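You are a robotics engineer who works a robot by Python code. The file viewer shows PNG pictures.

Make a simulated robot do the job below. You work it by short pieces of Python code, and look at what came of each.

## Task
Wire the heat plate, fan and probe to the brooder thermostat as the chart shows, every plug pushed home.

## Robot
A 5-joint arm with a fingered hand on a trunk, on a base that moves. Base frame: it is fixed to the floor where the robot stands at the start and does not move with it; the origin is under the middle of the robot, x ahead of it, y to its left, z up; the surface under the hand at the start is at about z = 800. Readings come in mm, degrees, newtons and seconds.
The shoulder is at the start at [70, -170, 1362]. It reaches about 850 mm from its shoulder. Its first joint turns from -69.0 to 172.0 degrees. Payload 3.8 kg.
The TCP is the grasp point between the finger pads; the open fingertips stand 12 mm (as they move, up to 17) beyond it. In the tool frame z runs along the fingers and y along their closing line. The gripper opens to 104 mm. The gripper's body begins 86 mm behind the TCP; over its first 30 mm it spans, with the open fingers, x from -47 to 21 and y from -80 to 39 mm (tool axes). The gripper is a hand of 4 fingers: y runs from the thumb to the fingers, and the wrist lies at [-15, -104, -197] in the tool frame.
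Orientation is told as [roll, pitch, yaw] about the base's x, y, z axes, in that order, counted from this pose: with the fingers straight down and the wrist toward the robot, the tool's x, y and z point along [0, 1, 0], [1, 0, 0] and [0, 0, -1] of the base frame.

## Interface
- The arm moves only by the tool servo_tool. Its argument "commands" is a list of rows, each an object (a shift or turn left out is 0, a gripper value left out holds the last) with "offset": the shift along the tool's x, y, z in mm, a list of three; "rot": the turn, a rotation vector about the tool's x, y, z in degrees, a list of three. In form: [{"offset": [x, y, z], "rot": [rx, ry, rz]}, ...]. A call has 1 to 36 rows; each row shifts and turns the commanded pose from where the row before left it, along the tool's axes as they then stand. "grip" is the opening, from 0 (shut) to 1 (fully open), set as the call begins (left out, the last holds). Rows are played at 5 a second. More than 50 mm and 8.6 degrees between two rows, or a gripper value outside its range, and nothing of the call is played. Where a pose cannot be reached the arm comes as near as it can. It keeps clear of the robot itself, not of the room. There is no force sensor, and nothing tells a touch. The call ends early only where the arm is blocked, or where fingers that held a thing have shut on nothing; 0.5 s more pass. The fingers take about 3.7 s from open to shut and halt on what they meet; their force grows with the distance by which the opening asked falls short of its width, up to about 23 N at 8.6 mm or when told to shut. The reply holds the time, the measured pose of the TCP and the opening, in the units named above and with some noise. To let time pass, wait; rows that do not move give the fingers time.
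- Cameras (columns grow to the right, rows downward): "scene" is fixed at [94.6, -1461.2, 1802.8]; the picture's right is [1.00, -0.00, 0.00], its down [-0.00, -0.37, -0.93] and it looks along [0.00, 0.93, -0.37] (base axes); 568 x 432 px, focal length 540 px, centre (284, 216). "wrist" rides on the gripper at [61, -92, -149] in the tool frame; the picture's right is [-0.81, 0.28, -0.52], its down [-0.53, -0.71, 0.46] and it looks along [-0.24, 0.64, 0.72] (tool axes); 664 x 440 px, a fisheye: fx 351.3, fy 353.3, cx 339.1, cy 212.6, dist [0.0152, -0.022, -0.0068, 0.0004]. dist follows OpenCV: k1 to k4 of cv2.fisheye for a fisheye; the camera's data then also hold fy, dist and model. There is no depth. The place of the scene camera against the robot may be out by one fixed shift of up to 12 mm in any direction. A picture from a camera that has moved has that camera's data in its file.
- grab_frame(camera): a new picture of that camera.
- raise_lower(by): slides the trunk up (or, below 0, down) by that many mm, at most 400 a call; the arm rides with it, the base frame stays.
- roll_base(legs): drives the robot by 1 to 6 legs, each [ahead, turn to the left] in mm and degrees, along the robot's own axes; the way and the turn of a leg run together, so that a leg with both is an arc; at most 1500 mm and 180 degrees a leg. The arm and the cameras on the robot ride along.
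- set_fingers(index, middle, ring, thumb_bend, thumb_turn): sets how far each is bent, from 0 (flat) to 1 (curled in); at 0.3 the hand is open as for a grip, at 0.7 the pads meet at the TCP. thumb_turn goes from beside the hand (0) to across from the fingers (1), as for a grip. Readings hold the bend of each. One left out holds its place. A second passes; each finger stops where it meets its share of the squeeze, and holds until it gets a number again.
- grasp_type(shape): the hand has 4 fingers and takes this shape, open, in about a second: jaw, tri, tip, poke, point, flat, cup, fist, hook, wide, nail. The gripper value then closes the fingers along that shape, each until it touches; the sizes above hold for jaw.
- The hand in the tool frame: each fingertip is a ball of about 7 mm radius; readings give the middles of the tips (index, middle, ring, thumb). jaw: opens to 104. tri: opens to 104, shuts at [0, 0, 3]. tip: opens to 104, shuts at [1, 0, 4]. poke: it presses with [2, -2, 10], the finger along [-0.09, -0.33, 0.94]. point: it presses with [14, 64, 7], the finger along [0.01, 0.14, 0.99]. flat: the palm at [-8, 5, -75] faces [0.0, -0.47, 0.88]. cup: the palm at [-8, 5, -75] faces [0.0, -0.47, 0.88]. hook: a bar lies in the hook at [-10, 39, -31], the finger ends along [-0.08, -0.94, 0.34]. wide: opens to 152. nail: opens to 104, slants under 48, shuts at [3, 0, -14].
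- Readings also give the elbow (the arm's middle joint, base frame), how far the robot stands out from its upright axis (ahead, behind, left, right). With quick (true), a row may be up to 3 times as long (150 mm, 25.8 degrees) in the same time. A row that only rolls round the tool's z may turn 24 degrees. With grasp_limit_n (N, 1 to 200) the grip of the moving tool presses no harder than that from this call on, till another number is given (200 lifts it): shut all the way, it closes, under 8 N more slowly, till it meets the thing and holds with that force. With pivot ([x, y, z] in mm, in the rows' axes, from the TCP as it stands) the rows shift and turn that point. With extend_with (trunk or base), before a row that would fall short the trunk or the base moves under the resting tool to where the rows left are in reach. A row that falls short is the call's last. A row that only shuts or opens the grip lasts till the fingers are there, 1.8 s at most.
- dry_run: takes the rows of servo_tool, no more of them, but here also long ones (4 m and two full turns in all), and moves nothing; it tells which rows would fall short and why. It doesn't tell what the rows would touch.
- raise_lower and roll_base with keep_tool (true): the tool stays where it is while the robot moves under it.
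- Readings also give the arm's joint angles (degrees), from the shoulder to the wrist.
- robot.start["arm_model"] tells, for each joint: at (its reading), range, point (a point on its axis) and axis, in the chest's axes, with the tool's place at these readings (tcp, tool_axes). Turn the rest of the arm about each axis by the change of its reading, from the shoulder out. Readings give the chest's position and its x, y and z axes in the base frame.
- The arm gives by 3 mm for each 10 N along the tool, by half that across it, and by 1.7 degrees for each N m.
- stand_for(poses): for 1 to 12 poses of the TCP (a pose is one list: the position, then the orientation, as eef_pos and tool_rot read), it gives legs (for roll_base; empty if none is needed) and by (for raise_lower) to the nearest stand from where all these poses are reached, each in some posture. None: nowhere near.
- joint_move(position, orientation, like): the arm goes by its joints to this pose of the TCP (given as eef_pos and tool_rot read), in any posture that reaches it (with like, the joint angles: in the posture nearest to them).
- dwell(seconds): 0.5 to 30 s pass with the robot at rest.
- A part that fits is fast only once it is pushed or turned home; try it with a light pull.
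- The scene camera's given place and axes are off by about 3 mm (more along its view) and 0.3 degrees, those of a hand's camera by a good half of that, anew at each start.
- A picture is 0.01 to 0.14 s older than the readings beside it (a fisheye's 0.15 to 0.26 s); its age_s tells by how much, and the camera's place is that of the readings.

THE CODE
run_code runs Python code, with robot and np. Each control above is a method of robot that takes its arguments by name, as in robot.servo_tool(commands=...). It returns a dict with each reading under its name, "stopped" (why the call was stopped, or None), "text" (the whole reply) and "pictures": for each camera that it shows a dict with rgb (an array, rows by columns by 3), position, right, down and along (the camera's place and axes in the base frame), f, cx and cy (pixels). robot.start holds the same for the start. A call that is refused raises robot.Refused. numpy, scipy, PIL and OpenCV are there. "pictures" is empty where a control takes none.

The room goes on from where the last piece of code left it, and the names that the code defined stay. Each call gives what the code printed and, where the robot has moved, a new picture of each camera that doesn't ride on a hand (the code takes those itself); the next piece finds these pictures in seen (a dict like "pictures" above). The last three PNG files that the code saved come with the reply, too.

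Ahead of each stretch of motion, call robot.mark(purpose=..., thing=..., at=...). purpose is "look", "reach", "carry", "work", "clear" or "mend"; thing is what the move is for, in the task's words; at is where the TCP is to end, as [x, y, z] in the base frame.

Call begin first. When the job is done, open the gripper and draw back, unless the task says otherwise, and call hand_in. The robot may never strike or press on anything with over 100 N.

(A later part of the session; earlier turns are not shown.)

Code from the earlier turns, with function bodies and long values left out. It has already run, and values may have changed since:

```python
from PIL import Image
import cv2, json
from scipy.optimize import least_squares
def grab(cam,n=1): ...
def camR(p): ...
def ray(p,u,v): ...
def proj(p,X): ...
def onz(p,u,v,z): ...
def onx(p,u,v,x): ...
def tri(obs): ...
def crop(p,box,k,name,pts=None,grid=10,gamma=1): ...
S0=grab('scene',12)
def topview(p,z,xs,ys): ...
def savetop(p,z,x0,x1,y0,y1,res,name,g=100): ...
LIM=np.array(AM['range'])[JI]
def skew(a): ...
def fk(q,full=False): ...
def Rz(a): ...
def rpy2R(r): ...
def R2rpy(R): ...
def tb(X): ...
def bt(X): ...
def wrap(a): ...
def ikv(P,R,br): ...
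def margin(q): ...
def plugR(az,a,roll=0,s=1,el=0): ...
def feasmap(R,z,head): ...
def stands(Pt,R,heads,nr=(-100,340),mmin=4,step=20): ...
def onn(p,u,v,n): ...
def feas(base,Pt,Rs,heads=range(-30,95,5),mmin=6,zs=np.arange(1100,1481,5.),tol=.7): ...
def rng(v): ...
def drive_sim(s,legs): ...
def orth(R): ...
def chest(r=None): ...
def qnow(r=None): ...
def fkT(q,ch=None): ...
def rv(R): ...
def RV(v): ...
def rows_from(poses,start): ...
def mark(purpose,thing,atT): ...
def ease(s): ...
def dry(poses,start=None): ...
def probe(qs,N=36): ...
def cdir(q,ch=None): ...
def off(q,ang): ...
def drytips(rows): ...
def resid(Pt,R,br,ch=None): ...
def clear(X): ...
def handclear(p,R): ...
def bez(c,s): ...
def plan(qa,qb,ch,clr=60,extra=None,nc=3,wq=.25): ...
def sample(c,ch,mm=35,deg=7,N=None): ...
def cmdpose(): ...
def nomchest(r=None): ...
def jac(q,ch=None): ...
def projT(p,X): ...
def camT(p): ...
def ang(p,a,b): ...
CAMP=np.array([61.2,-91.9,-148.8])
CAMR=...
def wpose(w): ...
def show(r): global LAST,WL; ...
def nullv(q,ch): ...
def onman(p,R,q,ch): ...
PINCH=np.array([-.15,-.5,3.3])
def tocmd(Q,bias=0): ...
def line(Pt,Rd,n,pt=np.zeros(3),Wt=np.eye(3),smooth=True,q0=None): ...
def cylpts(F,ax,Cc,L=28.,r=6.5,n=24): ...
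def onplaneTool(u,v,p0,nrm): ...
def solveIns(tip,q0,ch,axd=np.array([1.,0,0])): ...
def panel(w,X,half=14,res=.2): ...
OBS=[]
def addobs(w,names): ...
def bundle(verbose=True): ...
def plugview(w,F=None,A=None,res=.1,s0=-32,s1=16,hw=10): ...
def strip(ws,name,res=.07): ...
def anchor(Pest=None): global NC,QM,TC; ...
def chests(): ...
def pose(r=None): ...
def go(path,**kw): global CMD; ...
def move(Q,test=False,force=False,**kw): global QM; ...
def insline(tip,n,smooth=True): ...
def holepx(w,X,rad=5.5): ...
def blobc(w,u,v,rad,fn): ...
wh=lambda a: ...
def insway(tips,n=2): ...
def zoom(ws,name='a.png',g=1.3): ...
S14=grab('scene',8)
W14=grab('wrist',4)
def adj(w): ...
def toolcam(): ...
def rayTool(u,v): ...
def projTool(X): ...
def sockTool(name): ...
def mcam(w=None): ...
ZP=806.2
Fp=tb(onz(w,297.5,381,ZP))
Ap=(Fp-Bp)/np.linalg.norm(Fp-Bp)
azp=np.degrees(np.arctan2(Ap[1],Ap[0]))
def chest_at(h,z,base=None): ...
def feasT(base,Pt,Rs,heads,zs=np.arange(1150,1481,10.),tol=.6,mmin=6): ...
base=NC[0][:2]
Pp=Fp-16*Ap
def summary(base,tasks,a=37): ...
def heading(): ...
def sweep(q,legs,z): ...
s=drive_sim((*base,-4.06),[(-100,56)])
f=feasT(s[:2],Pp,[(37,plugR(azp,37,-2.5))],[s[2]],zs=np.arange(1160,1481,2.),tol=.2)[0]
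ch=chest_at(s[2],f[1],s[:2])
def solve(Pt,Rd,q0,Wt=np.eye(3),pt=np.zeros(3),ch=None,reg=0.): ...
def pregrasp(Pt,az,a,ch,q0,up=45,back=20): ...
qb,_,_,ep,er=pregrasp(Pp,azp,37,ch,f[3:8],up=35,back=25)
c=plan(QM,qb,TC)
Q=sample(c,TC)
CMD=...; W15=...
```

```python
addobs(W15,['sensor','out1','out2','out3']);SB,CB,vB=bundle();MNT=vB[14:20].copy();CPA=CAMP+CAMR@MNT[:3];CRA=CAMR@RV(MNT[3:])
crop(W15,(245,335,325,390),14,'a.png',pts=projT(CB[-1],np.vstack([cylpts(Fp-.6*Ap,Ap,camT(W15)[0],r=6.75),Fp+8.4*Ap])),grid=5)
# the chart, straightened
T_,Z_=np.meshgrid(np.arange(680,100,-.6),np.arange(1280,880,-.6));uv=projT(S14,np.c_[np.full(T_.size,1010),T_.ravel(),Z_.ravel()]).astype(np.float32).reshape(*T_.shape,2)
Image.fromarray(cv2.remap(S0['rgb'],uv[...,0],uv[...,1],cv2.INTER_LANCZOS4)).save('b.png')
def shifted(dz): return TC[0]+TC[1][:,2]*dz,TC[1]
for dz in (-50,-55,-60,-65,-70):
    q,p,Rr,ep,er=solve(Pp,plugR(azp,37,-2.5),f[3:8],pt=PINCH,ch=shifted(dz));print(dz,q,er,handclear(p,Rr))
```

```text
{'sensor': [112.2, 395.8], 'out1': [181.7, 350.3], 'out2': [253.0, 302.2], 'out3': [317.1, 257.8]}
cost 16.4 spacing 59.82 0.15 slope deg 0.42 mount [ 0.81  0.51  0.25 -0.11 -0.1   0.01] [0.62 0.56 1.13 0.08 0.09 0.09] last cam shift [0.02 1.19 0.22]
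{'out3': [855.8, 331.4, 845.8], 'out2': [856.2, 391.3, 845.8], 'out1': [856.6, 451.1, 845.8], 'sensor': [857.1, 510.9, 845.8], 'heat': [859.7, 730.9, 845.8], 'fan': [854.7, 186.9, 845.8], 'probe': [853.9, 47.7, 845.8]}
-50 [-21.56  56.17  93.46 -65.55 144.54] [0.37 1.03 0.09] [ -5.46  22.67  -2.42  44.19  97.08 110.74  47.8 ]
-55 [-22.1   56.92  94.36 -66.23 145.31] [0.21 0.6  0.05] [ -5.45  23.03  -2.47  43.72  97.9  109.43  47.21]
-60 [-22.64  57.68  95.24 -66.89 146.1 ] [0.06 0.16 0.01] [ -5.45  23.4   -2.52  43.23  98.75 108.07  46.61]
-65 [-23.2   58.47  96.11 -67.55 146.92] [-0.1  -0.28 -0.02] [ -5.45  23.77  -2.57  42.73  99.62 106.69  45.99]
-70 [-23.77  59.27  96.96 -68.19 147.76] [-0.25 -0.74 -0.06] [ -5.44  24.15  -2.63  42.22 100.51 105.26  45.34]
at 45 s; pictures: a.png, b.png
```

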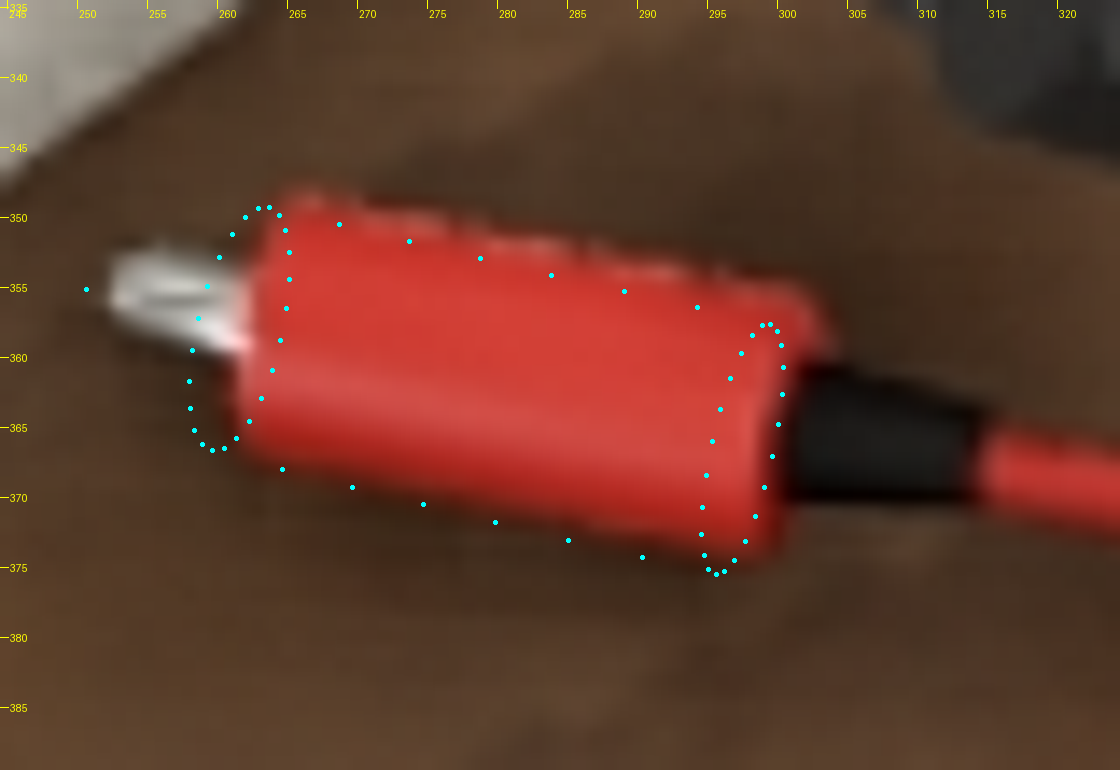

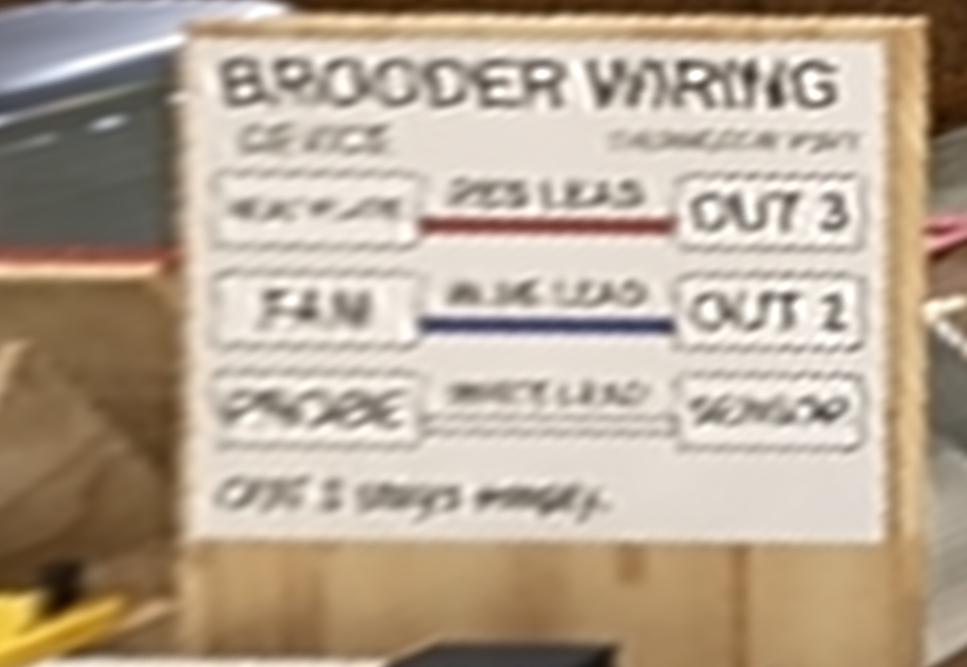

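```python
import inspect
def bundle(verbose=True):
    global MNT,CPA,CRA
    def socks(v):
        d={n:np.array([v[0]+v[4]*i*v[3],v[1]+i*v[3],v[2]]) for i,n in enumerate(['out3','out2','out1','sensor'])}
        for i,n in enumerate(['heat','fan','probe']): d[n]=np.array([v[5+3*i],v[6+3*i],v[2]+v[7+3*i]])
        return d
    def cam(w,v,i):
        p=dict(w);Rc=camR(w);p['position']=w['position']+Rc@v[14:17]+v[20+3*i:23+3*i];p['right'],p['down'],p['along']=(Rc@RV(v[17:20])).T;return p
    def f(v):
        S=socks(v);o=[v[14:17]/[1,1,2],v[17:20]/.15,(v[20:].reshape(-1,3)/[.8,.8,.5]).ravel(),v[[7,10,13]]/.5,[(v[3]-60)/.05]]
        for i,(w,d) in enumerate(OBS):
            p=cam(w,v,i);o.append((projT(p,np.array([S[n] for n in d]))-np.array(list(d.values()))).ravel()/.2)
        return np.concatenate(o)
    v0=np.r_[855.5,331.5,847,60,0,859,731,0,856,188,0,855,48,0,np.zeros(6+3*len(OBS))]
    s=least_squares(f,v0);v=s.x;sd=np.sqrt(np.diag(np.linalg.inv(s.jac.T@s.jac)))
    print('cost',round(s.cost,1),'z',v[2].round(2),'slope deg',np.degrees(v[4]).round(2),'mount',v[14:20],'last cam shift',tb(v[-3:]),sd[-3:])
    if verbose: print({n:x.round(1).tolist() for n,x in socks(v).items()})
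    MNT=v[14:20].copy();CPA=CAMP+CAMR@MNT[:3];CRA=CAMR@RV(MNT[3:])
    return socks(v),[cam(w,v,i) for i,(w,d) in enumerate(OBS)],v
SB,CB,vB=bundle();ZP=SB['out3'][2]-38
def plugOnTable(w,f,b):
    F=tb(onz(w,*f,ZP));B=tb(onz(w,*b,ZP));A=(F-B)/np.linalg.norm(F-B);az=np.degrees(np.arctan2(A[1],A[0]));M=(F+B)/2
    print('plug mid',M,'len',np.linalg.norm(F-B).round(1),'az',az.round(1));return M+14*A,A,az
plugOnTable(adj(W14),(298.8,381),(339.5,371.2))
Fp,Ap,azp=plugOnTable(CB[-1],(263.2,357.3),(301,365.3));Pp=Fp-15.5*Ap
def trunk(by):
    global CMD
    r=robot.raise_lower(by=float(by));show(r);CMD=cmdpose();anchor()
def drive(legs):
    global CMD
    r=robot.roll_base(legs=[[float(a),float(b)] for a,b in legs]);show(r);CMD=cmdpose();anchor();print('  base',NC[0],'tilt',np.degrees(TC[1][2,:2]))
trunk(-58)
def line(Pt,Rd,n,pt=np.zeros(3),Wt=np.eye(3),smooth=True,q0=None,reg=0.):
    q=QM if q0 is None else q0;qs=np.array(q);P,R=fkT(q,TC);P0=P+R@pt
    qe,pe,Re,ep,er=solve(np.array(Pt,float),Rd,q,Wt=Wt,pt=pt,ch=TC,reg=reg);print('  end q',qe,'pos err',ep,'rot err',er);Q=[]
    for i in range(1,n+1):
        s=i/n;s=(ease(s)+s)/2 if smooth else s;qi=qs+(qe-qs)*s
        Q.append(solve(P0+(np.array(Pt)-P0)*s,fkT(qi,TC)[1],qi,pt=pt,ch=TC,reg=.3)[0])
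    return Q
move(line(Pp+[0,0,17],plugR(azp,37,-2.5),5,pt=PINCH),grip=.24)
W16=WL;w=mcam();P,R=pose()
crop(W16,(255,225,385,345),8,'a.png',pts=projT(w,np.vstack([cylpts(Fp,Ap,camT(w)[0],r=6.75),Fp+9*Ap,P+R@LAST['fingertips'][0]])));crop(W16,(0,0,664,440),2,'b.png',grid=50)
```

```text
cost 19.9 z 845.0 slope deg 0.42 mount [ 0.58  0.55  0.26 -0.13 -0.13  0.  ] last cam shift [-0.1   1.33  0.04] [0.54 0.45 0.38]
{'out3': [856.2, 331.6, 845.0], 'out2': [856.6, 391.6, 845.0], 'out1': [857.1, 451.6, 845.0], 'sensor': [857.5, 511.6, 845.0], 'heat': [860.1, 732.3, 845.0], 'fan': [855.2, 186.8, 845.0], 'probe': [854.3, 47.2, 845.0]}
plug mid [826.53 399.2  807.  ] len 28.3 az 33.3
plug mid [826.33 397.65 807.  ] len 29.1 az 34.1
t 46.3 stop None tcpT [798.14 366.08 838.25] (read [0.95 1.33 1.75] ) w 31.9 q [-33.1  65.9 104.4 -76.9 157.5] chestT [ 113.73  487.13 1240.9 ] trunk 248.0 hT 50.41
  end q [-26.42  61.58  98.24 -67.07 150.09] pos err [-0.  0. -0.] rot err [-0.39 -1.4  -0.05]
  offset model [-0.7   2.79 -5.35 -0.08 -0.2  -0.  ] rest [ 1.25 -1.47  1.26 -0.08  0.13  0.09]
t 47.7 stop None tcpT [821.85 396.03 825.54] (read [ 0.36 -0.44 -0.14] ) w 22.6 q [-26.   61.3  98.2 -67.3 149.4] chestT [ 113.83  487.11 1241.  ] trunk 248.0 hT 50.4
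  tilt [ 0.79 -0.  ] tips [0.1, 20.1, 4.6] [-0.5, -20.3, 2.8] []
  minus want: cam [-1.84  0.56 -1.18] eef [-1.48  0.12 -1.33] fk [ 0.19  1.18 -0.04] rot [-0.2   0.18  0.12]
at 48 s; pictures: scene, a.png, b.png
```

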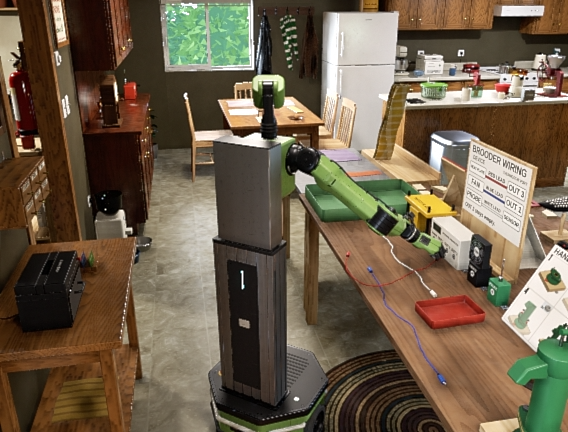

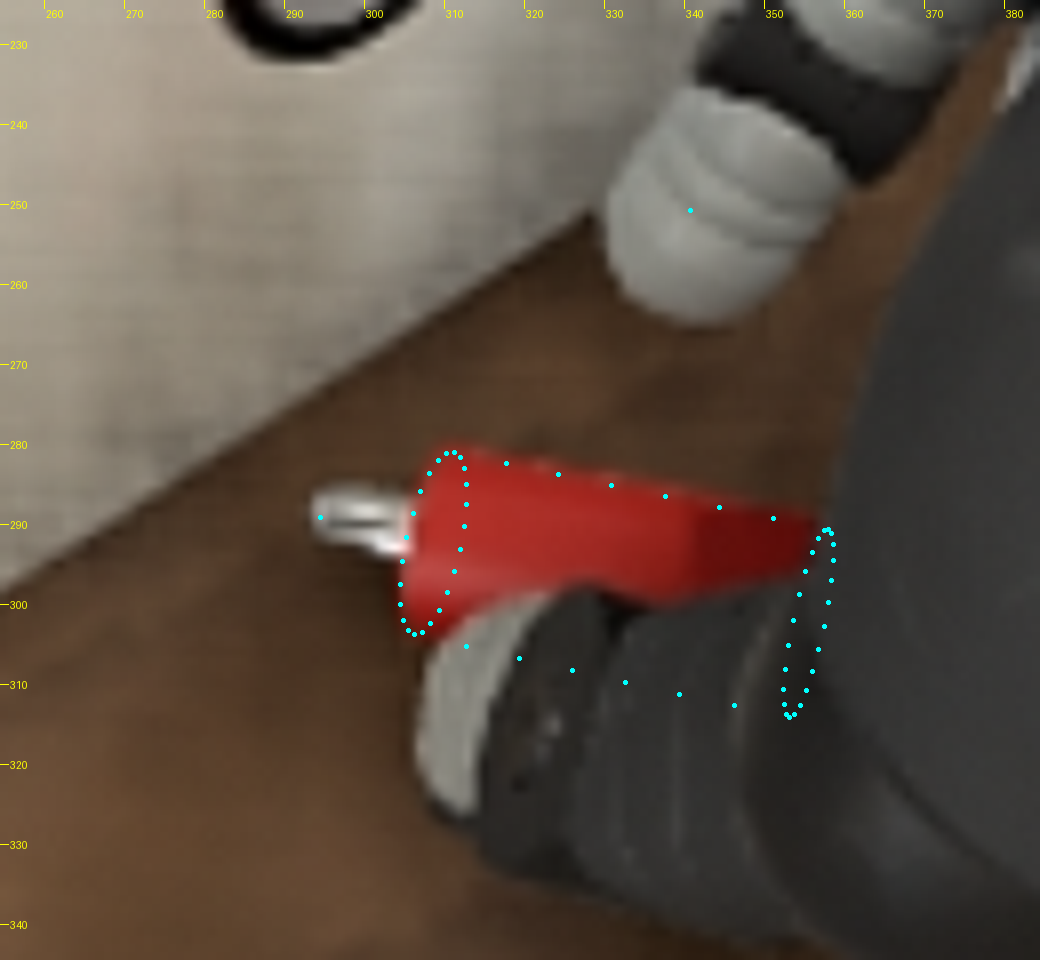

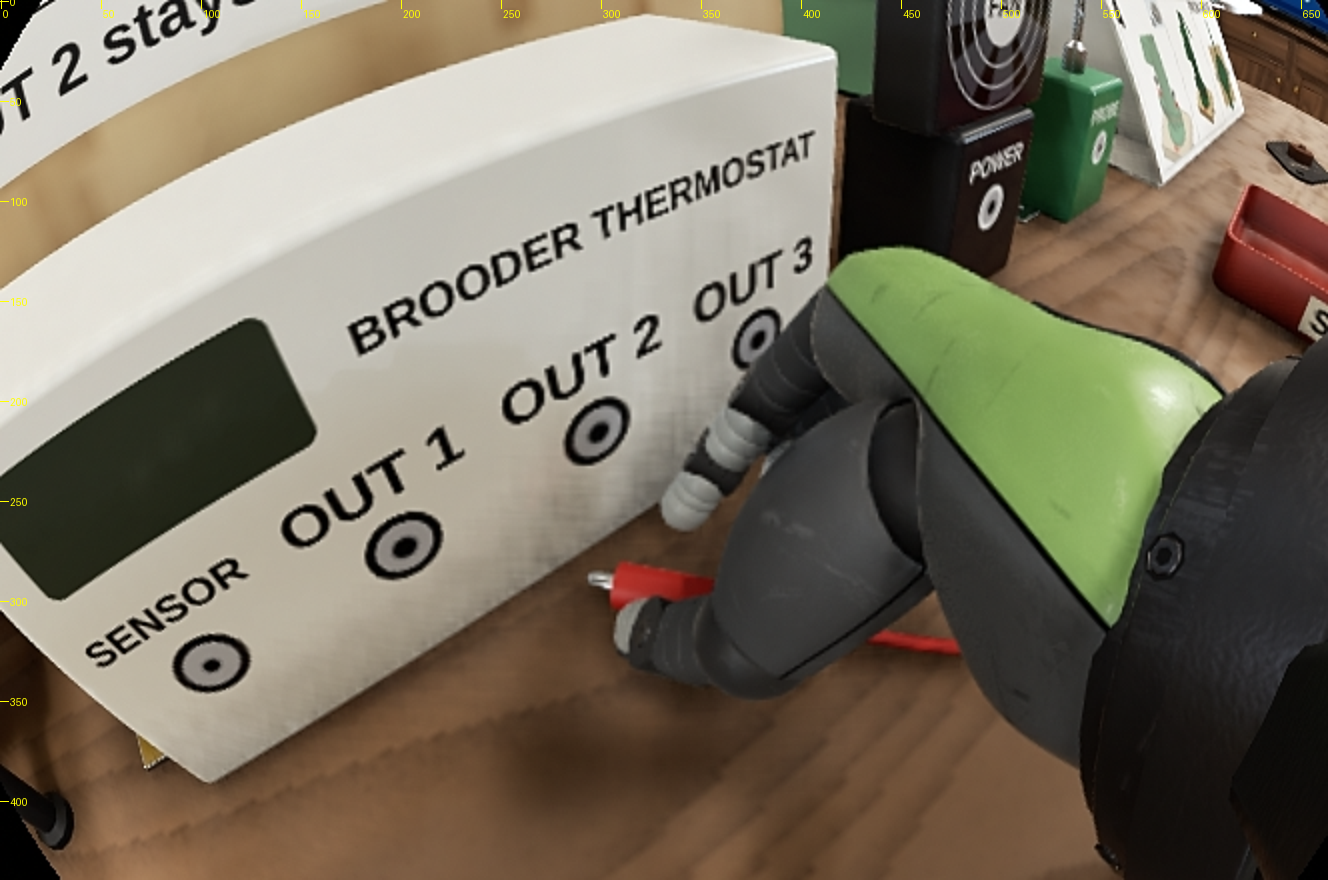

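```python
def Pbundle():
    return wpose(OBS[-1][0])[0]+tb(vB[-3:])
addobs(W16,['sensor','out1','out2','out3','fan']);SB,CB,vB=bundle();ZP=SB['out3'][2]-38
anchor(Pbundle());print(pose()[0])
print(tb(onz(CB[-1],308.3,291.7,ZP)),Fp)
Fp=tb(onz(CB[-1],308.3,291.7,ZP));Pp=Fp-15.5*Ap
move(line(Pp+[0,0,-1.5],plugR(azp,37,-2.5),4,pt=PINCH))
W17=WL;addobs(W17,['sensor','out1','out2','fan']);SB,CB,vB=bundle(False);P=Pbundle();R=wpose(W17)[1];print('true-want',P-pose()[0],'tips',P+np.array([[0,20,4],[-.4,-20,2.8]])@R.T)
crop(W17,(275,225,385,335),9,'a.png',pts=projT(CB[-1],np.vstack([cylpts(Fp,Ap,camT(W17)[0],r=6.75),Fp+9*Ap])))
```

```text
{'sensor': [105.4, 332.4], 'out1': [202.0, 273.4], 'out2': [298.8, 215.9], 'out3': [378.5, 169.6], 'fan': [495.3, 103.2]}
cost 33.1 z 844.45 slope deg 0.43 mount [-0.19  0.37  0.71 -0.16 -0.    0.06] last cam shift [ 1.2  -0.97  0.19] [0.44 0.36 0.31]
{'out3': [856.6, 331.6, 844.5], 'out2': [857.0, 391.6, 844.5], 'out1': [857.5, 451.6, 844.5], 'sensor': [857.9, 511.6, 844.5], 'heat': [861.1, 732.4, 844.5], 'fan': [855.3, 186.8, 844.7], 'probe': [854.4, 47.1, 844.5]}
[823.04 395.06 825.73]
[838.03 405.26 806.45] [837.92 405.5  807.  ]
  end q [-23.7   58.13  95.   -64.91 146.2 ] pos err [ 0. -0.  0.] rot err [0.1  0.34 0.02]
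  offset model [-0.9   1.65 -3.64 -0.05 -0.18 -0.01] rest [ 1.83 -1.03  2.24  0.13 -0.05 -0.03]
t 49.0 stop None tcpT [819.24 395.25 810.31] (read [ 0.83 -0.15  0.79] ) w 24.7 q [-24.6  58.8  95.6 -64.8 147.5] chestT [ 111.49  486.15 1241.4 ] trunk 248.0 hT 50.39
  tilt [ 0.85 -0.09] tips [0.1, 20.1, 4.6] [3.4, -18.8, 3.3] []
  minus want: cam [-4.64  0.05  2.61] eef [-3.81 -0.09  3.4 ] fk [-1.23 -0.72  1.91] rot [ 0.38 -0.35  0.04]
{'sensor': [89.1, 315.5], 'out1': [189.5, 253.7], 'out2': [292.1, 194.5], 'fan': [496.8, 71.8]}
cost 970.1 z 844.62 slope deg 1.2 mount [-1.81 -1.14  0.54 -0.49  0.42  0.53] last cam shift [ 2.2  -0.93 -0.79] [0.39 0.33 0.27]
true-want [-2.44 -0.88  1.82] tips [[834.74 379.04 807.08]
 [811.41 411.55 806.32]]
at 49 s; pictures: scene, a.png
```

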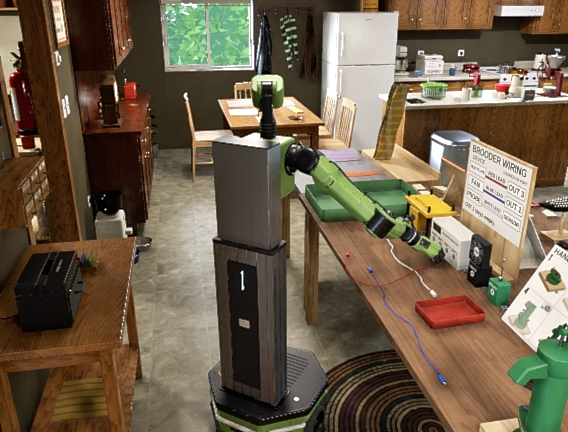

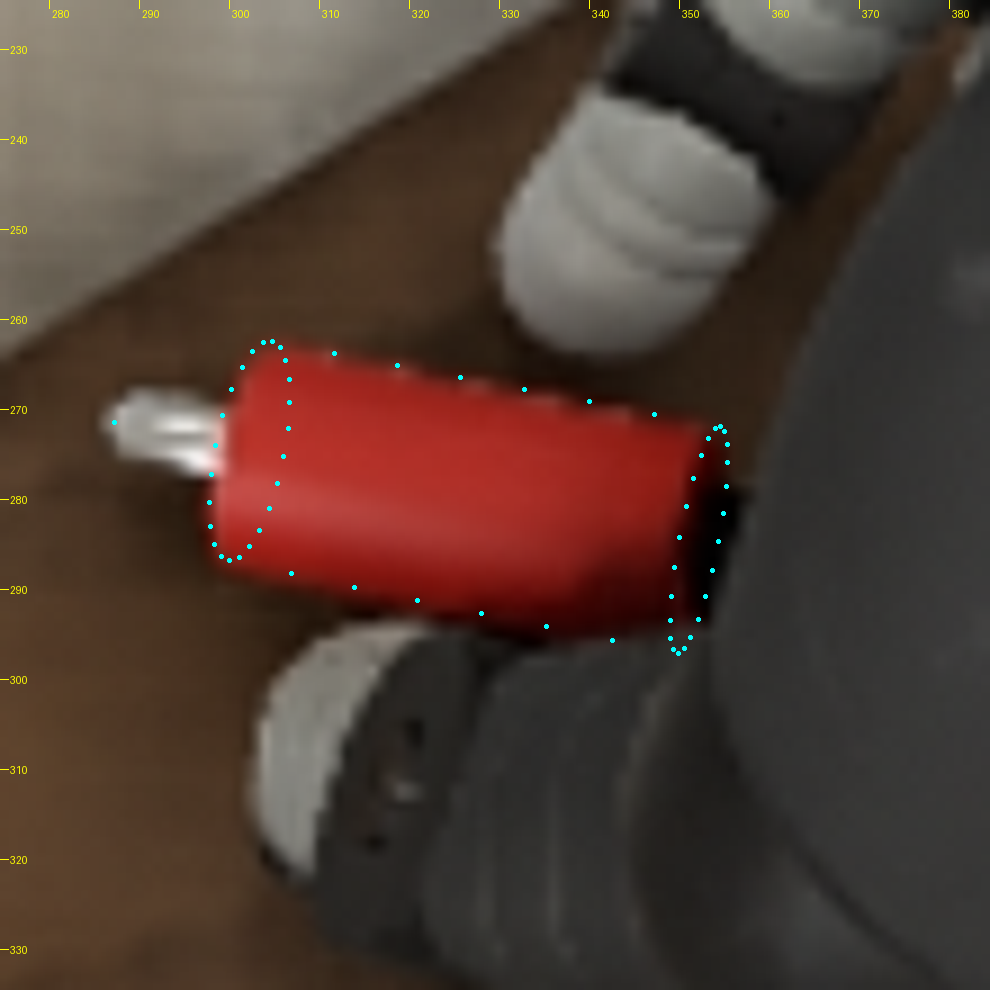

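```python
OBS[-1][1].pop('fan');SB,CB,vB=bundle(False);print('true-want',Pbundle()-pose()[0],Pbundle())
move(line(Pp+[0,0,1.2],plugR(azp,37,2),2,pt=PINCH,Wt=np.diag([3,1,1])))
W18=WL;addobs(W18,['sensor','out1','out2']);SB,CB,vB=bundle(False);print('true-want',Pbundle()-pose()[0],Pbundle())
crop(W18,(275,225,385,335),9,'a.png',pts=projT(CB[-1],np.vstack([cylpts(Fp,Ap,camT(W18)[0],r=6.75),Fp+9*Ap])))
```

```text
cost 49.0 z 843.82 slope deg 0.41 mount [-0.49  0.42  1.21 -0.13 -0.01 -0.  ] last cam shift [ 1.17 -0.12  0.74] [0.39 0.33 0.28]
true-want [-3.47 -0.07  3.34] [820.41 395.12 811.05]
  end q [-26.36  59.99  95.51 -61.76 152.03] pos err [-0.  0. -0.] rot err [-0.08 -3.35 -0.04]
  offset model [-0.95  1.5  -3.25 -0.05 -0.17 -0.01] rest [ 1.81 -1.02  2.21  0.13 -0.05 -0.03]
t 49.9 stop None tcpT [822.08 394.15 812.65] (read [ 0.58  0.63 -1.55] ) w 24.4 q [-27.2  60.6  95.9 -61.6 153.2] chestT [ 114.32  487.01 1242.2 ] trunk 248.0 hT 50.41
  tilt [ 0.82 -0.04] tips [0.5, 19.1, 4.2] [0.0, -19.2, 2.9] []
  minus want: cam [-1.74 -0.87  2.37] eef [-1.16 -0.24  0.81] fk [-1.09 -1.4   1.06] rot [ 0.18 -0.28 -0.03]
{'sensor': [95.5, 330.0], 'out1': [189.0, 265.1], 'out2': [288.5, 200.1]}
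cost 49.9 z 843.96 slope deg 0.41 mount [-0.39  0.42  1.16 -0.13 -0.02  0.01] last cam shift [ 0.04 -0.28 -0.41] [0.36 0.31 0.26]
true-want [-1.71 -1.15  1.96] [822.12 393.87 812.25]
at 50 s; pictures: scene, a.png
```

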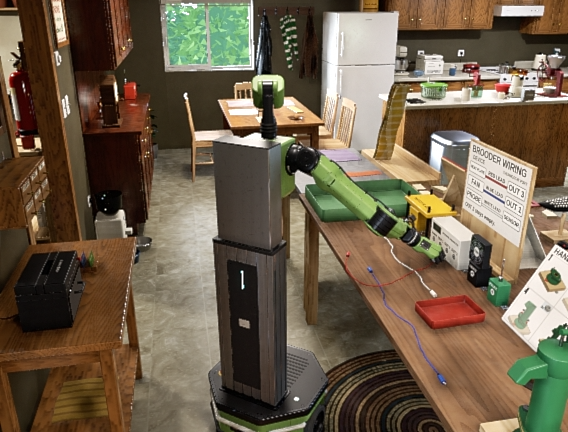

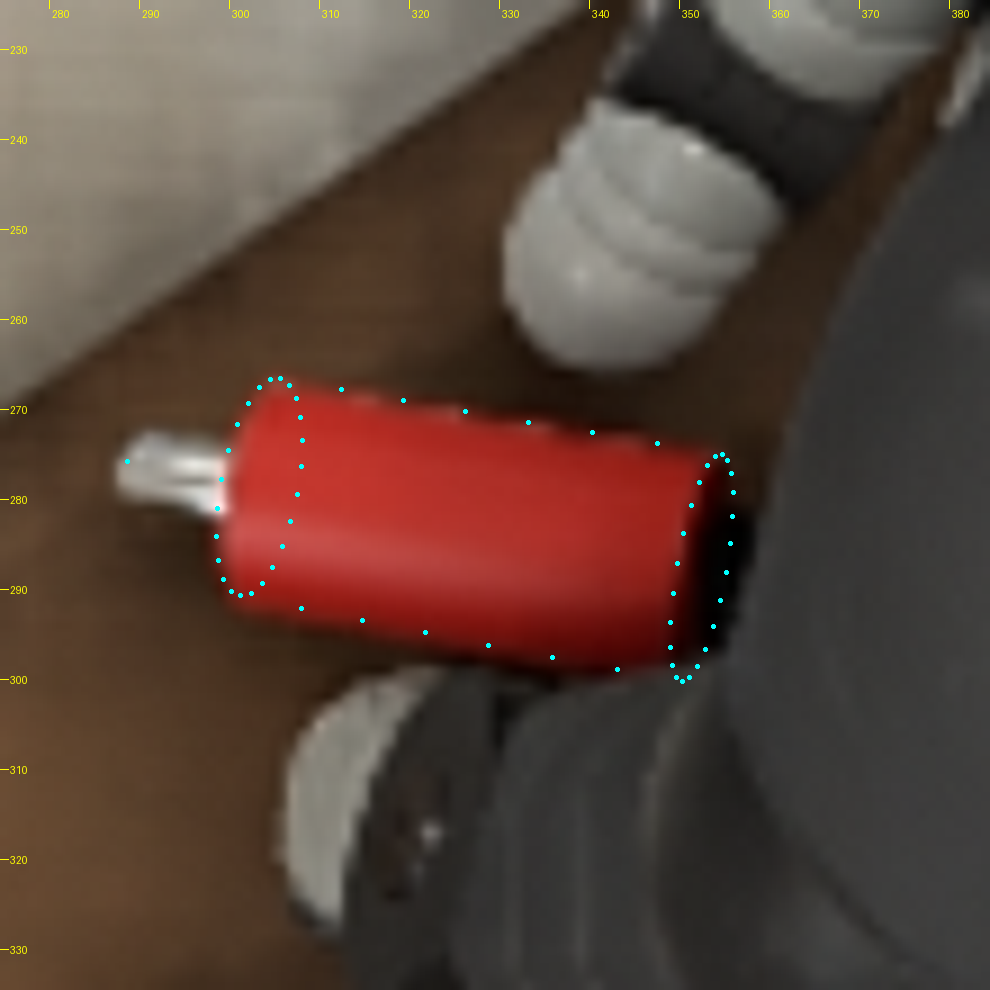

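```python
S18=grab('scene',10);P=Pbundle();R=wpose(W18)[1]
print(LAST['fingertips'],LAST['bend']);print(P+np.array(LAST['fingertips'])@R.T)
crop(S18,(405,228,460,275),18,'a.png',gamma=.7)
crop(W18,(330,200,520,360),6,'b.png',gamma=.6)
# height of the thermostat's lower edge, seen from this view
T_,Z_=np.meshgrid(np.arange(550,360,-.15),np.arange(860,790,-.15));ims=[]
for cb in CB[-4:]:
    uv=projT(cb,np.c_[SB['out3'][0]+.8+(T_.ravel()-331.6)*np.radians(.41),T_.ravel(),Z_.ravel()]).astype(np.float32).reshape(*T_.shape,2)
    im=cv2.remap(cb['rgb'],uv[...,0],uv[...,1],cv2.INTER_CUBIC);g=im.astype(float)[...,2]
    for t in (520,480,440):
        pr=g[:,abs(T_[0]-t)<8].mean(1);zz=Z_[:,0];m=zz<812;d=-np.gradient(pr)*m;d=np.maximum(d-d.max()*.3,0);print(round((d*zz).sum()/d.sum(),2),end=' ')
    print()
print(SB['out3'])
```

```text
[[0.5, 19.1, 4.2], [-7.8, -3.6, -48.6], [-24.9, -6.8, -54.4], [0.0, -19.2, 2.9]] [0.6, 0.93, 0.95, 0.6, 1.0]
[[835.38 379.79 809.34]
 [789.27 375.95 844.42]
 [773.54 369.18 837.86]
 [812.9  410.82 810.04]]
801.79 801.78 801.78 
801.18 801.46 801.69 
802.24 801.91 801.58 
801.64 801.71 801.83 
[856.63 331.72 843.96]
at 50 s; pictures: a.png, b.png
```

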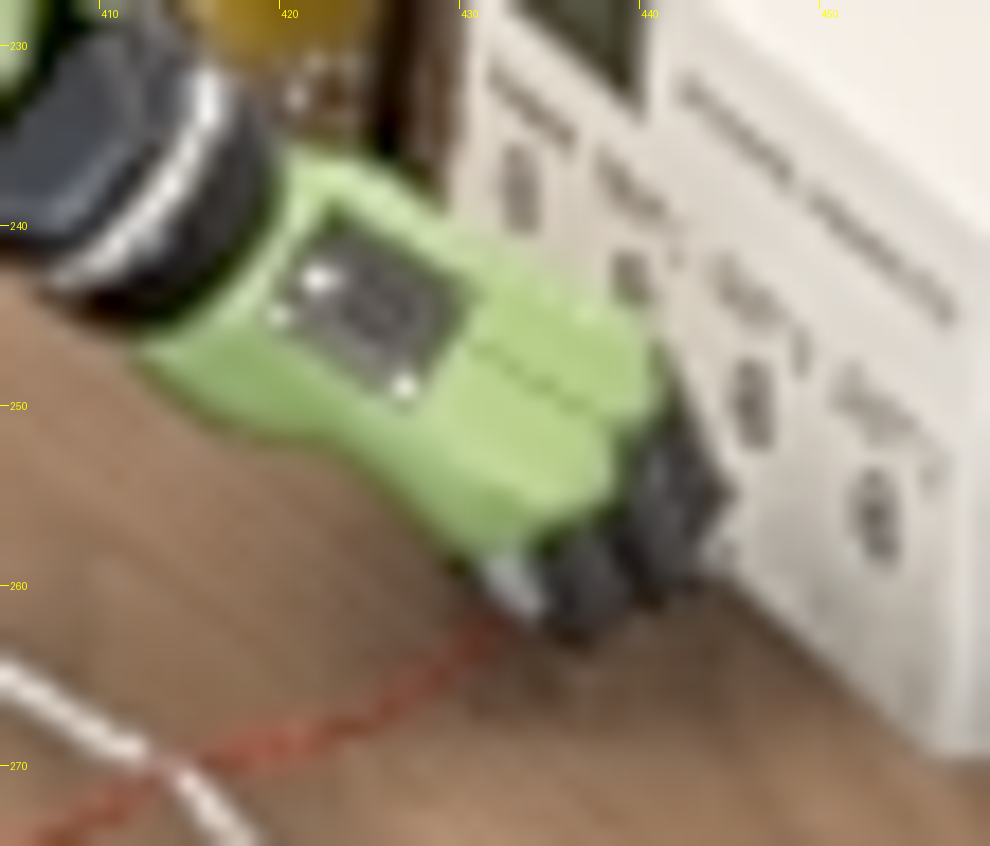

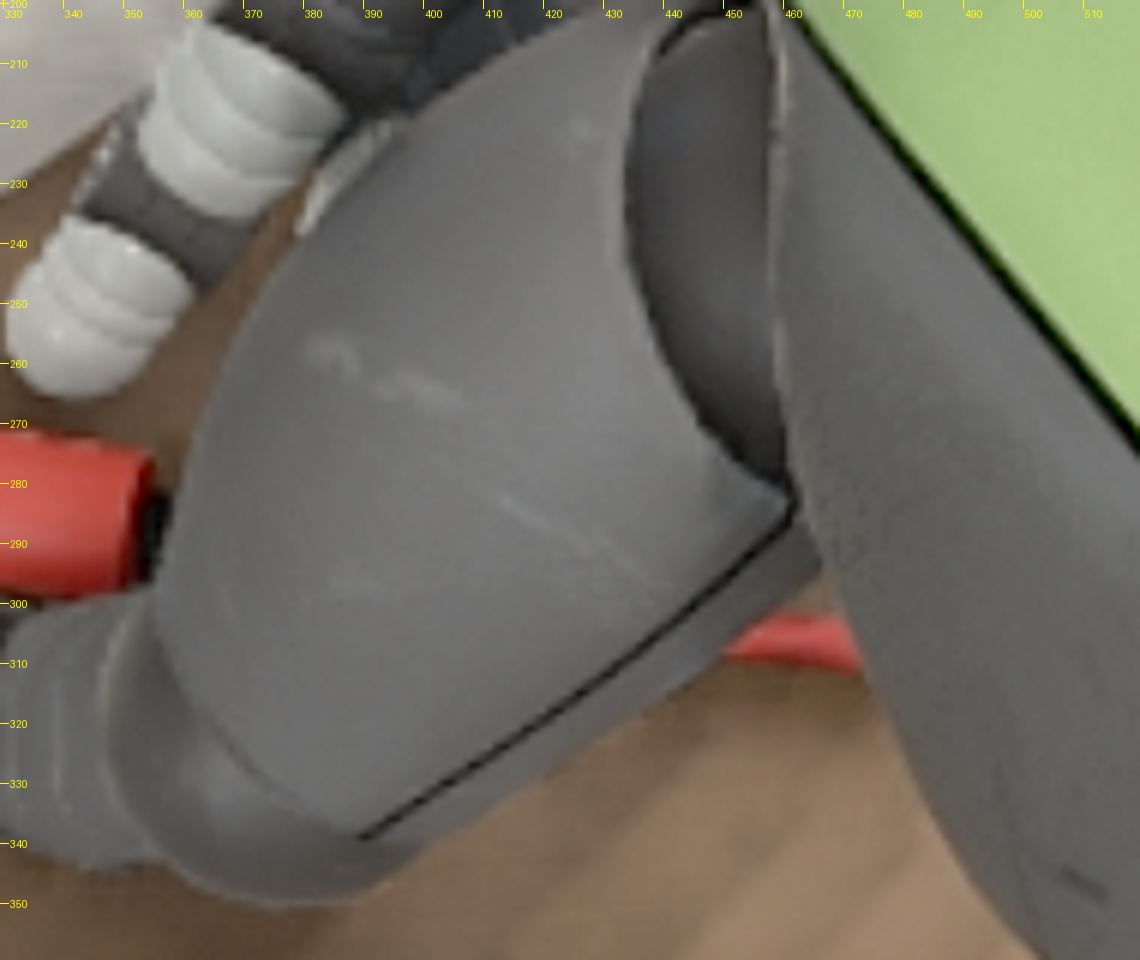

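```python
ZP=SB['out3'][2]-37
P,R=pose();TT=np.array([0,-19.2,2.9])
move(line(P+R@TT+[0,0,.2],RV([4,0,0])@R,2,pt=TT,Wt=np.diag([3,1,1])))
W18=WL;addobs(W18,['sensor','out1','out2']);SB,CB,vB=bundle(False);P=Pbundle();R=wpose(W18)[1];print('true-want',P-pose()[0],P+np.array([[0,19.5,4],[-.2,-19.5,2.8]])@R.T,'a',np.degrees(np.arcsin(R[2,0])))
crop(W18,(275,225,385,335),9,'a.png',pts=projT(CB[-1],np.vstack([cylpts(Fp,Ap,camT(W18)[0],r=7),Fp+9*Ap])))
```

```text
end q [-28.64  61.37  95.22 -57.82 157.6 ] pos err [-0.  0. -0.] rot err [-0.01 -0.59  0.01]
  offset model [-0.72  0.66 -1.91 -0.02 -0.11 -0.  ] rest [ 1.78 -1.    2.18  0.13 -0.05 -0.03]
t 50.6 stop None tcpT [822.2  393.91 813.48] (read [ 0.07  0.45 -2.18] ) w 26.3 q [-29.6  62.3  95.9 -58.  158.8] chestT [ 114.3   486.91 1242.3 ] trunk 248.0 hT 50.41
  tilt [ 0.82 -0.04] tips [0.2, 19.7, 3.8] [-1.9, -22.3, 3.1] []
  minus want: cam [-1.62 -1.01  4.08] eef [-1.55 -0.56  1.9 ] fk [-0.88 -0.92  3.  ] rot [-0.06 -0.23  0.02]
{'sensor': [99.6, 335.3], 'out1': [189.6, 269.2], 'out2': [287.1, 201.6]}
cost 200.1 z 844.77 slope deg 0.35 mount [-0.13  0.59  0.53 -0.05 -0.01 -0.15] last cam shift [ 0.26  0.66 -2.33] [0.34 0.3  0.25]
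true-want [-1.36 -0.35  1.75] [[835.58 380.12 807.23]
 [812.88 411.74 809.92]] a 42.55490437779939
at 51 s; pictures: scene, a.png
```

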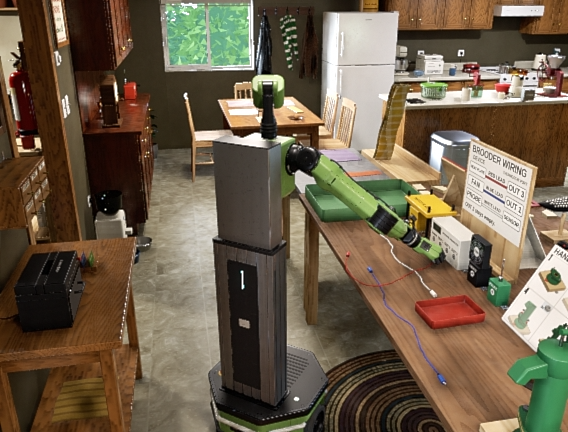

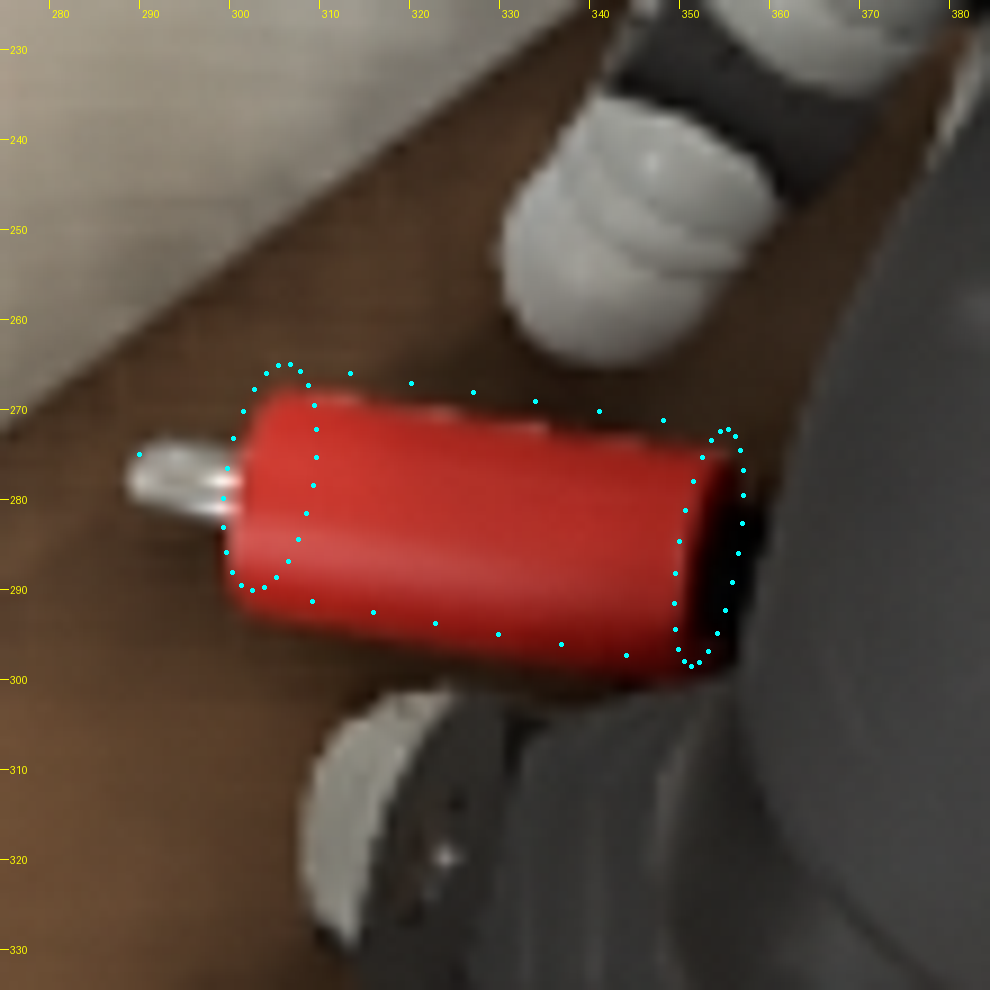

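```python
def holepx(w,X,small=False):
    X=np.array(X,float);w=adj(w);rh=2.1 if small else 3.1
    a=np.arange(-7,7.01,.2);rr=np.hypot(*np.meshgrid(a,a));o=(rr>rh+1)&(rr<6.8);k=(rr<rh)*-1./(rr<rh).sum()+o*1./o.sum()
    im,T,Z=panel(w,X,half=20);g=im.mean(2).astype(np.float32)
    uv0=projT(w,X);d=np.linalg.norm(projT(w,np.c_[np.full(T.size,X[0]),X[1]+T.ravel(),X[2]+Z.ravel()])-uv0,axis=1).reshape(T.shape)
    s=cv2.filter2D(g,-1,k.astype(np.float32));s[(d>7)|(np.hypot(T,Z)>12)]=-1e9;i=np.unravel_index(s.argmax(),s.shape);c=np.array([T[i],Z[i]])
    for it in range(8):
        r_=np.hypot(T-c[0],Z-c[1]);ref=np.median(g[(r_>4.6)&(r_<6)]);wt=np.maximum(0,ref*.85-g)*(r_<rh+2.2);c=np.array([(wt*T).sum(),(wt*Z).sum()])/wt.sum()
    return projT(w,X+[0,*c])
bad=OBS.pop();SB,CB,vB=bundle(False);SOCK=dict(SB);OBS.append(bad)
for w,d in OBS:
    for n in d:
        new=holepx(w,SOCK[n],n in('sensor','probe'))
        if np.linalg.norm(new-d[n])>.3: print(n,d[n],new)
        d[n]=new
def addobs(w,names):
    d={n:holepx(w,SOCK[n],n in('sensor','probe')) for n in names};OBS.append((w,d));print({n:v.round(1).tolist() for n,v in d.items()})
SB,CB,vB=bundle();P=Pbundle();R=wpose(W18)[1];print('true-want',P-pose()[0],P+np.array([[0,19.5,4],[-.2,-19.5,2.8]])@R.T)
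for cb,(w,d) in zip(CB,OBS): print((projT(cb,np.array([SB[n] for n in d]))-np.array(list(d.values()))).round(1).tolist())
print(LAST['fingertips'],LAST['bend'])
crop(W18,(275,225,385,335),9,'a.png',pts=projT(CB[-1],np.vstack([cylpts(Fp,Ap,camT(W18)[0],r=7),Fp+9*Ap])))
```

```text
cost 49.9 z 843.96 slope deg 0.41 mount [-0.39  0.42  1.16 -0.13 -0.02  0.01] last cam shift [ 0.04 -0.28 -0.41] [0.36 0.31 0.26]
cost 200.5 z 844.76 slope deg 0.35 mount [-0.14  0.59  0.54 -0.05 -0.01 -0.15] last cam shift [ 0.26  0.66 -2.33] [0.34 0.3  0.25]
{'out3': [856.1, 331.6, 844.8], 'out2': [856.4, 391.6, 844.8], 'out1': [856.8, 451.6, 844.8], 'sensor': [857.2, 511.6, 844.8], 'heat': [859.2, 732.1, 844.8], 'fan': [855.3, 187.1, 845.6], 'probe': [855.6, 47.1, 844.8]}
true-want [-1.36 -0.35  1.75] [[835.58 380.11 807.23]
 [812.88 411.74 809.92]]
[[-0.0, 0.0], [-0.1, 0.3], [0.0, -0.1], [-0.1, -0.4]]
[[0.0, -0.2], [-0.0, -0.1], [0.0, 0.1], [0.0, 0.3], [-0.0, 0.0], [-0.0, -0.0]]
[[0.1, -0.3], [0.1, -0.1], [0.0, 0.1], [0.0, 0.3], [-0.1, -0.0]]
[[-0.0, 0.3], [0.1, 0.0], [0.3, -0.2], [-0.4, -0.2]]
[[-0.1, 0.0], [0.1, 0.0], [-0.0, -0.1]]
[[-0.3, -0.2], [0.1, -0.1], [0.1, 0.1], [0.1, 0.3]]
[[-0.5, -0.8], [-0.1, -0.2], [0.1, 0.2], [0.3, 0.6], [0.3, 0.5]]
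[[0.1, 0.4], [0.0, -0.1], [-0.2, -0.4]]
[[-0.3, -0.3], [0.1, -0.0], [0.2, 0.3]]
[[1.8, 1.4], [-0.3, 0.3], [-1.2, -1.7]]
[[0.2, 19.7, 3.8], [-7.8, -3.6, -48.6], [-24.9, -6.8, -54.4], [-1.9, -22.3, 3.1]] [0.6, 0.93, 0.95, 0.6, 1.0]
at 51 s; pictures: a.png
```

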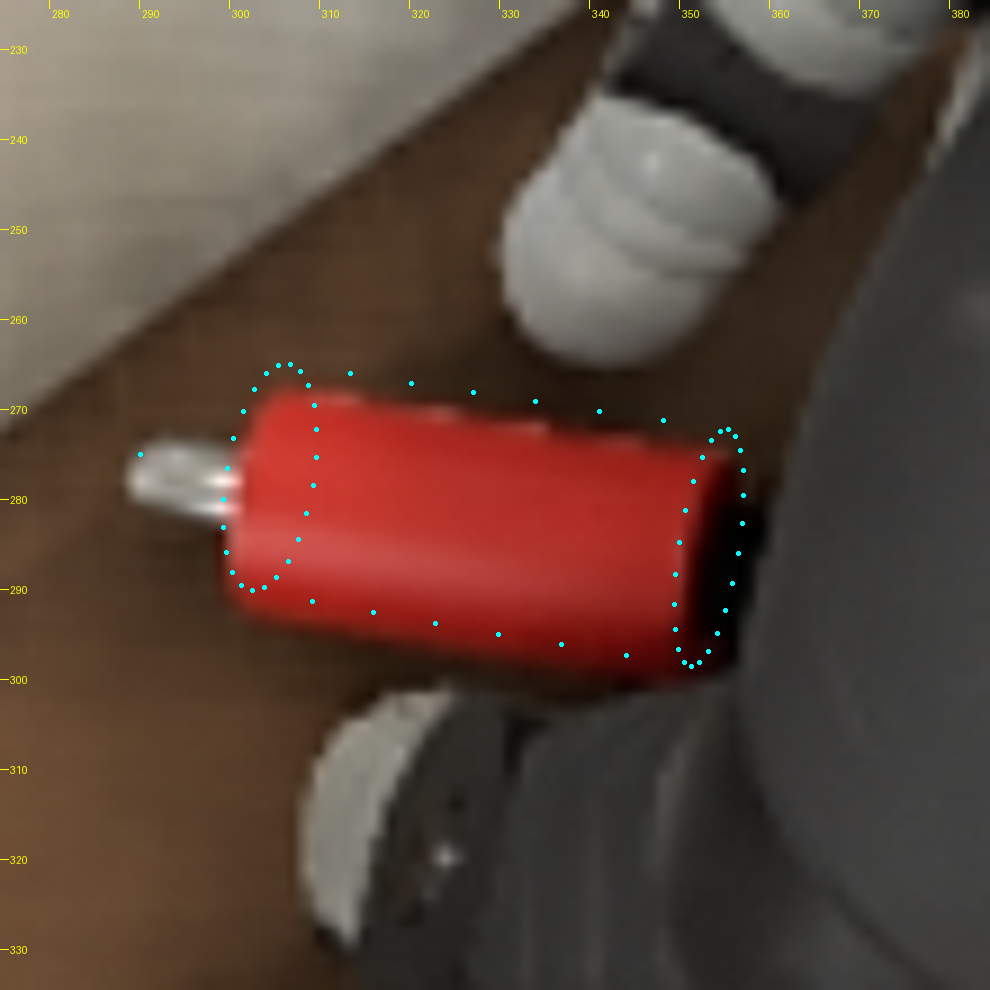

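```python
OBS.pop()
w=grab('wrist',3);print(holepx(w,SOCK['sensor'],True),holepx(w,SOCK['out2']),w['age_s'],robot.grab_frame(camera='wrist').get('t'))
show(robot.dwell(seconds=0.5));W18=WL
addobs(W18,['sensor','out1','out2']);SB,CB,vB=bundle(False);P=Pbundle();R=wpose(W18)[1];print('true-want',P-pose()[0],P+np.array([[0,19.5,4],[-.2,-19.5,2.8]])@R.T,fkT(qnow(),TC)[0]-pose()[0],np.degrees(chest()[1][2,:2]))
print(LAST['fingertips'])
crop(W18,(275,225,385,335),9,'a.png',pts=projT(CB[-1],np.vstack([cylpts(Fp,Ap,camT(W18)[0],r=7),Fp+9*Ap])))
```

```text
[ 99.62 335.32] [287.14 201.58] 0.198 None
t 51.1 stop None tcpT [820.89 393.36 811.72] (read [1.08 0.03 1.08] ) w 23.5 q [-29.8  62.4  95.9 -57.9 159. ] chestT [ 114.08  486.86 1242.3 ] trunk 248.0 hT 50.4
{'sensor': [102.2, 338.6], 'out1': [188.5, 271.9], 'out2': [284.0, 202.6]}
cost 52.5 z 843.63 slope deg 0.41 mount [-0.56  0.42  1.43 -0.14 -0.02  0.01] last cam shift [0.6  0.01 0.67] [0.34 0.3  0.25]
true-want [-2.32 -1.55  2.99] [[834.63 378.93 808.47]
 [811.9  410.53 811.18]] [-1.23 -1.66  2.67] [ 0.83 -0.05]
[[0.2, 19.7, 3.8], [-7.8, -3.6, -48.6], [-24.9, -6.8, -54.4], [-1.4, -20.4, 3.7]]
at 51 s; pictures: scene, a.png
```

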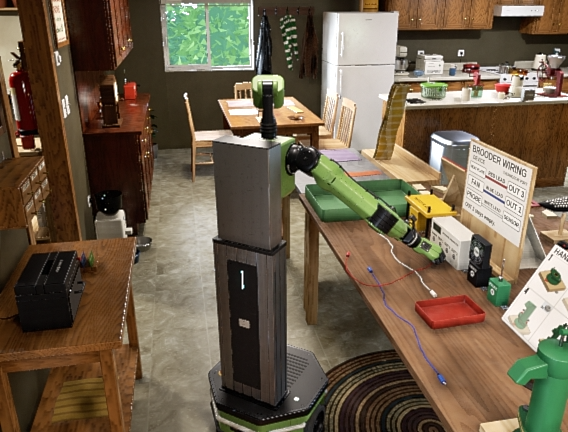

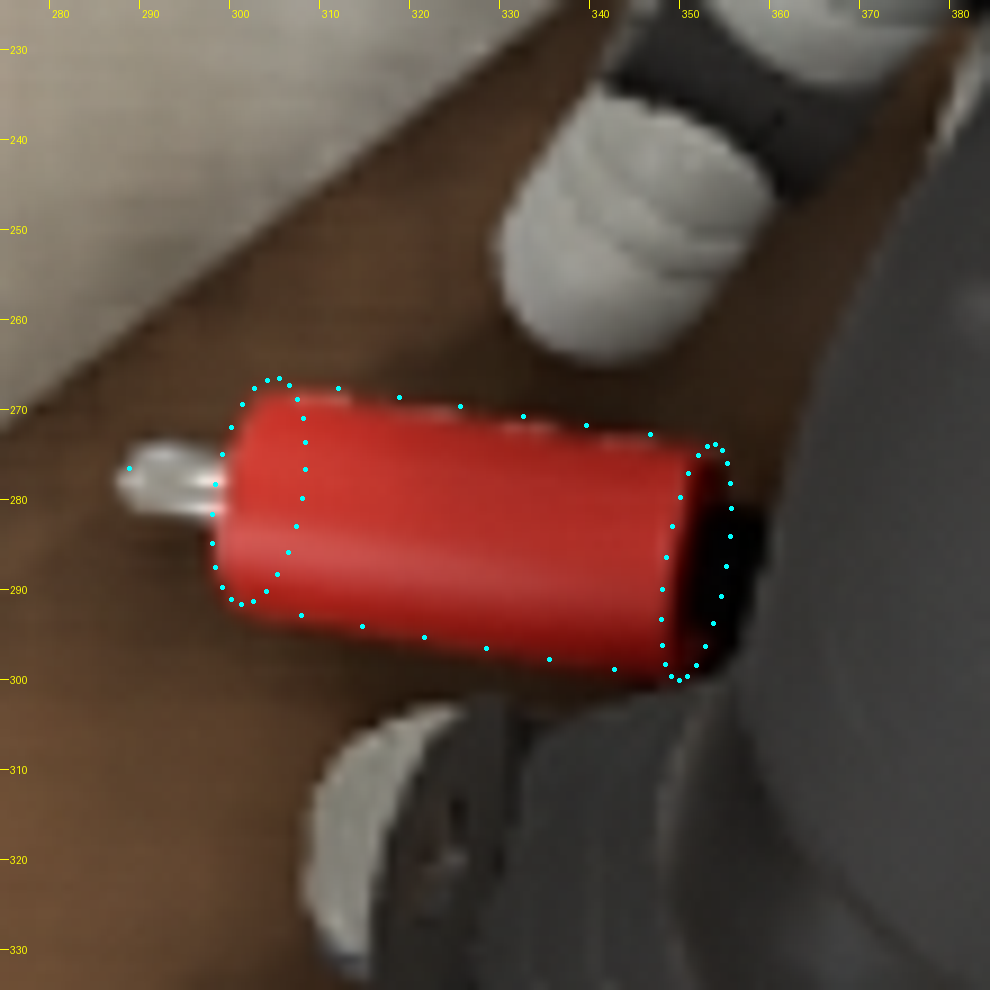

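```python
r=go([CMD]*3,grip=0)
W19=WL;addobs(W19,['sensor','out1','out2']);SB,CB,vB=bundle(False);P=Pbundle();R=wpose(W19)[1];print('true-want',P-pose()[0],P+np.array(LAST['fingertips'])@R.T,LAST['bend'])
crop(W19,(275,225,385,335),9,'a.png',pts=projT(CB[-1],np.vstack([cylpts(Fp,Ap,camT(W19)[0],r=7),Fp+9*Ap])))
```

```text
t 53.0 stop None tcpT [821.41 392.83 811.81] (read [ 0.76  1.04 -0.01] ) w 7.2 q [-29.7  62.3  95.8 -58.  158.9] chestT [ 114.59  486.86 1242.3 ] trunk 248.0 hT 50.41
  tilt [ 0.81 -0.03] tips [2.3, 10.7, 4.6] [-0.6, -10.5, 2.4] []
{'sensor': [100.5, 338.2], 'out1': [187.1, 271.4], 'out2': [283.0, 201.8]}
cost 52.8 z 843.68 slope deg 0.41 mount [-0.54  0.44  1.39 -0.14 -0.02  0.01] last cam shift [-0.07  0.25 -0.2 ] [0.32 0.28 0.24]
true-want [-2.47 -1.83  2.21] [[831.27 387.02 809.22]
 [783.34 370.03 847.06]
 [768.22 362.03 841.88]
 [816.36 402.51 809.98]] [0.66, 0.99, 1.0, 0.67, 1.0]
at 53 s; pictures: scene, a.png
```

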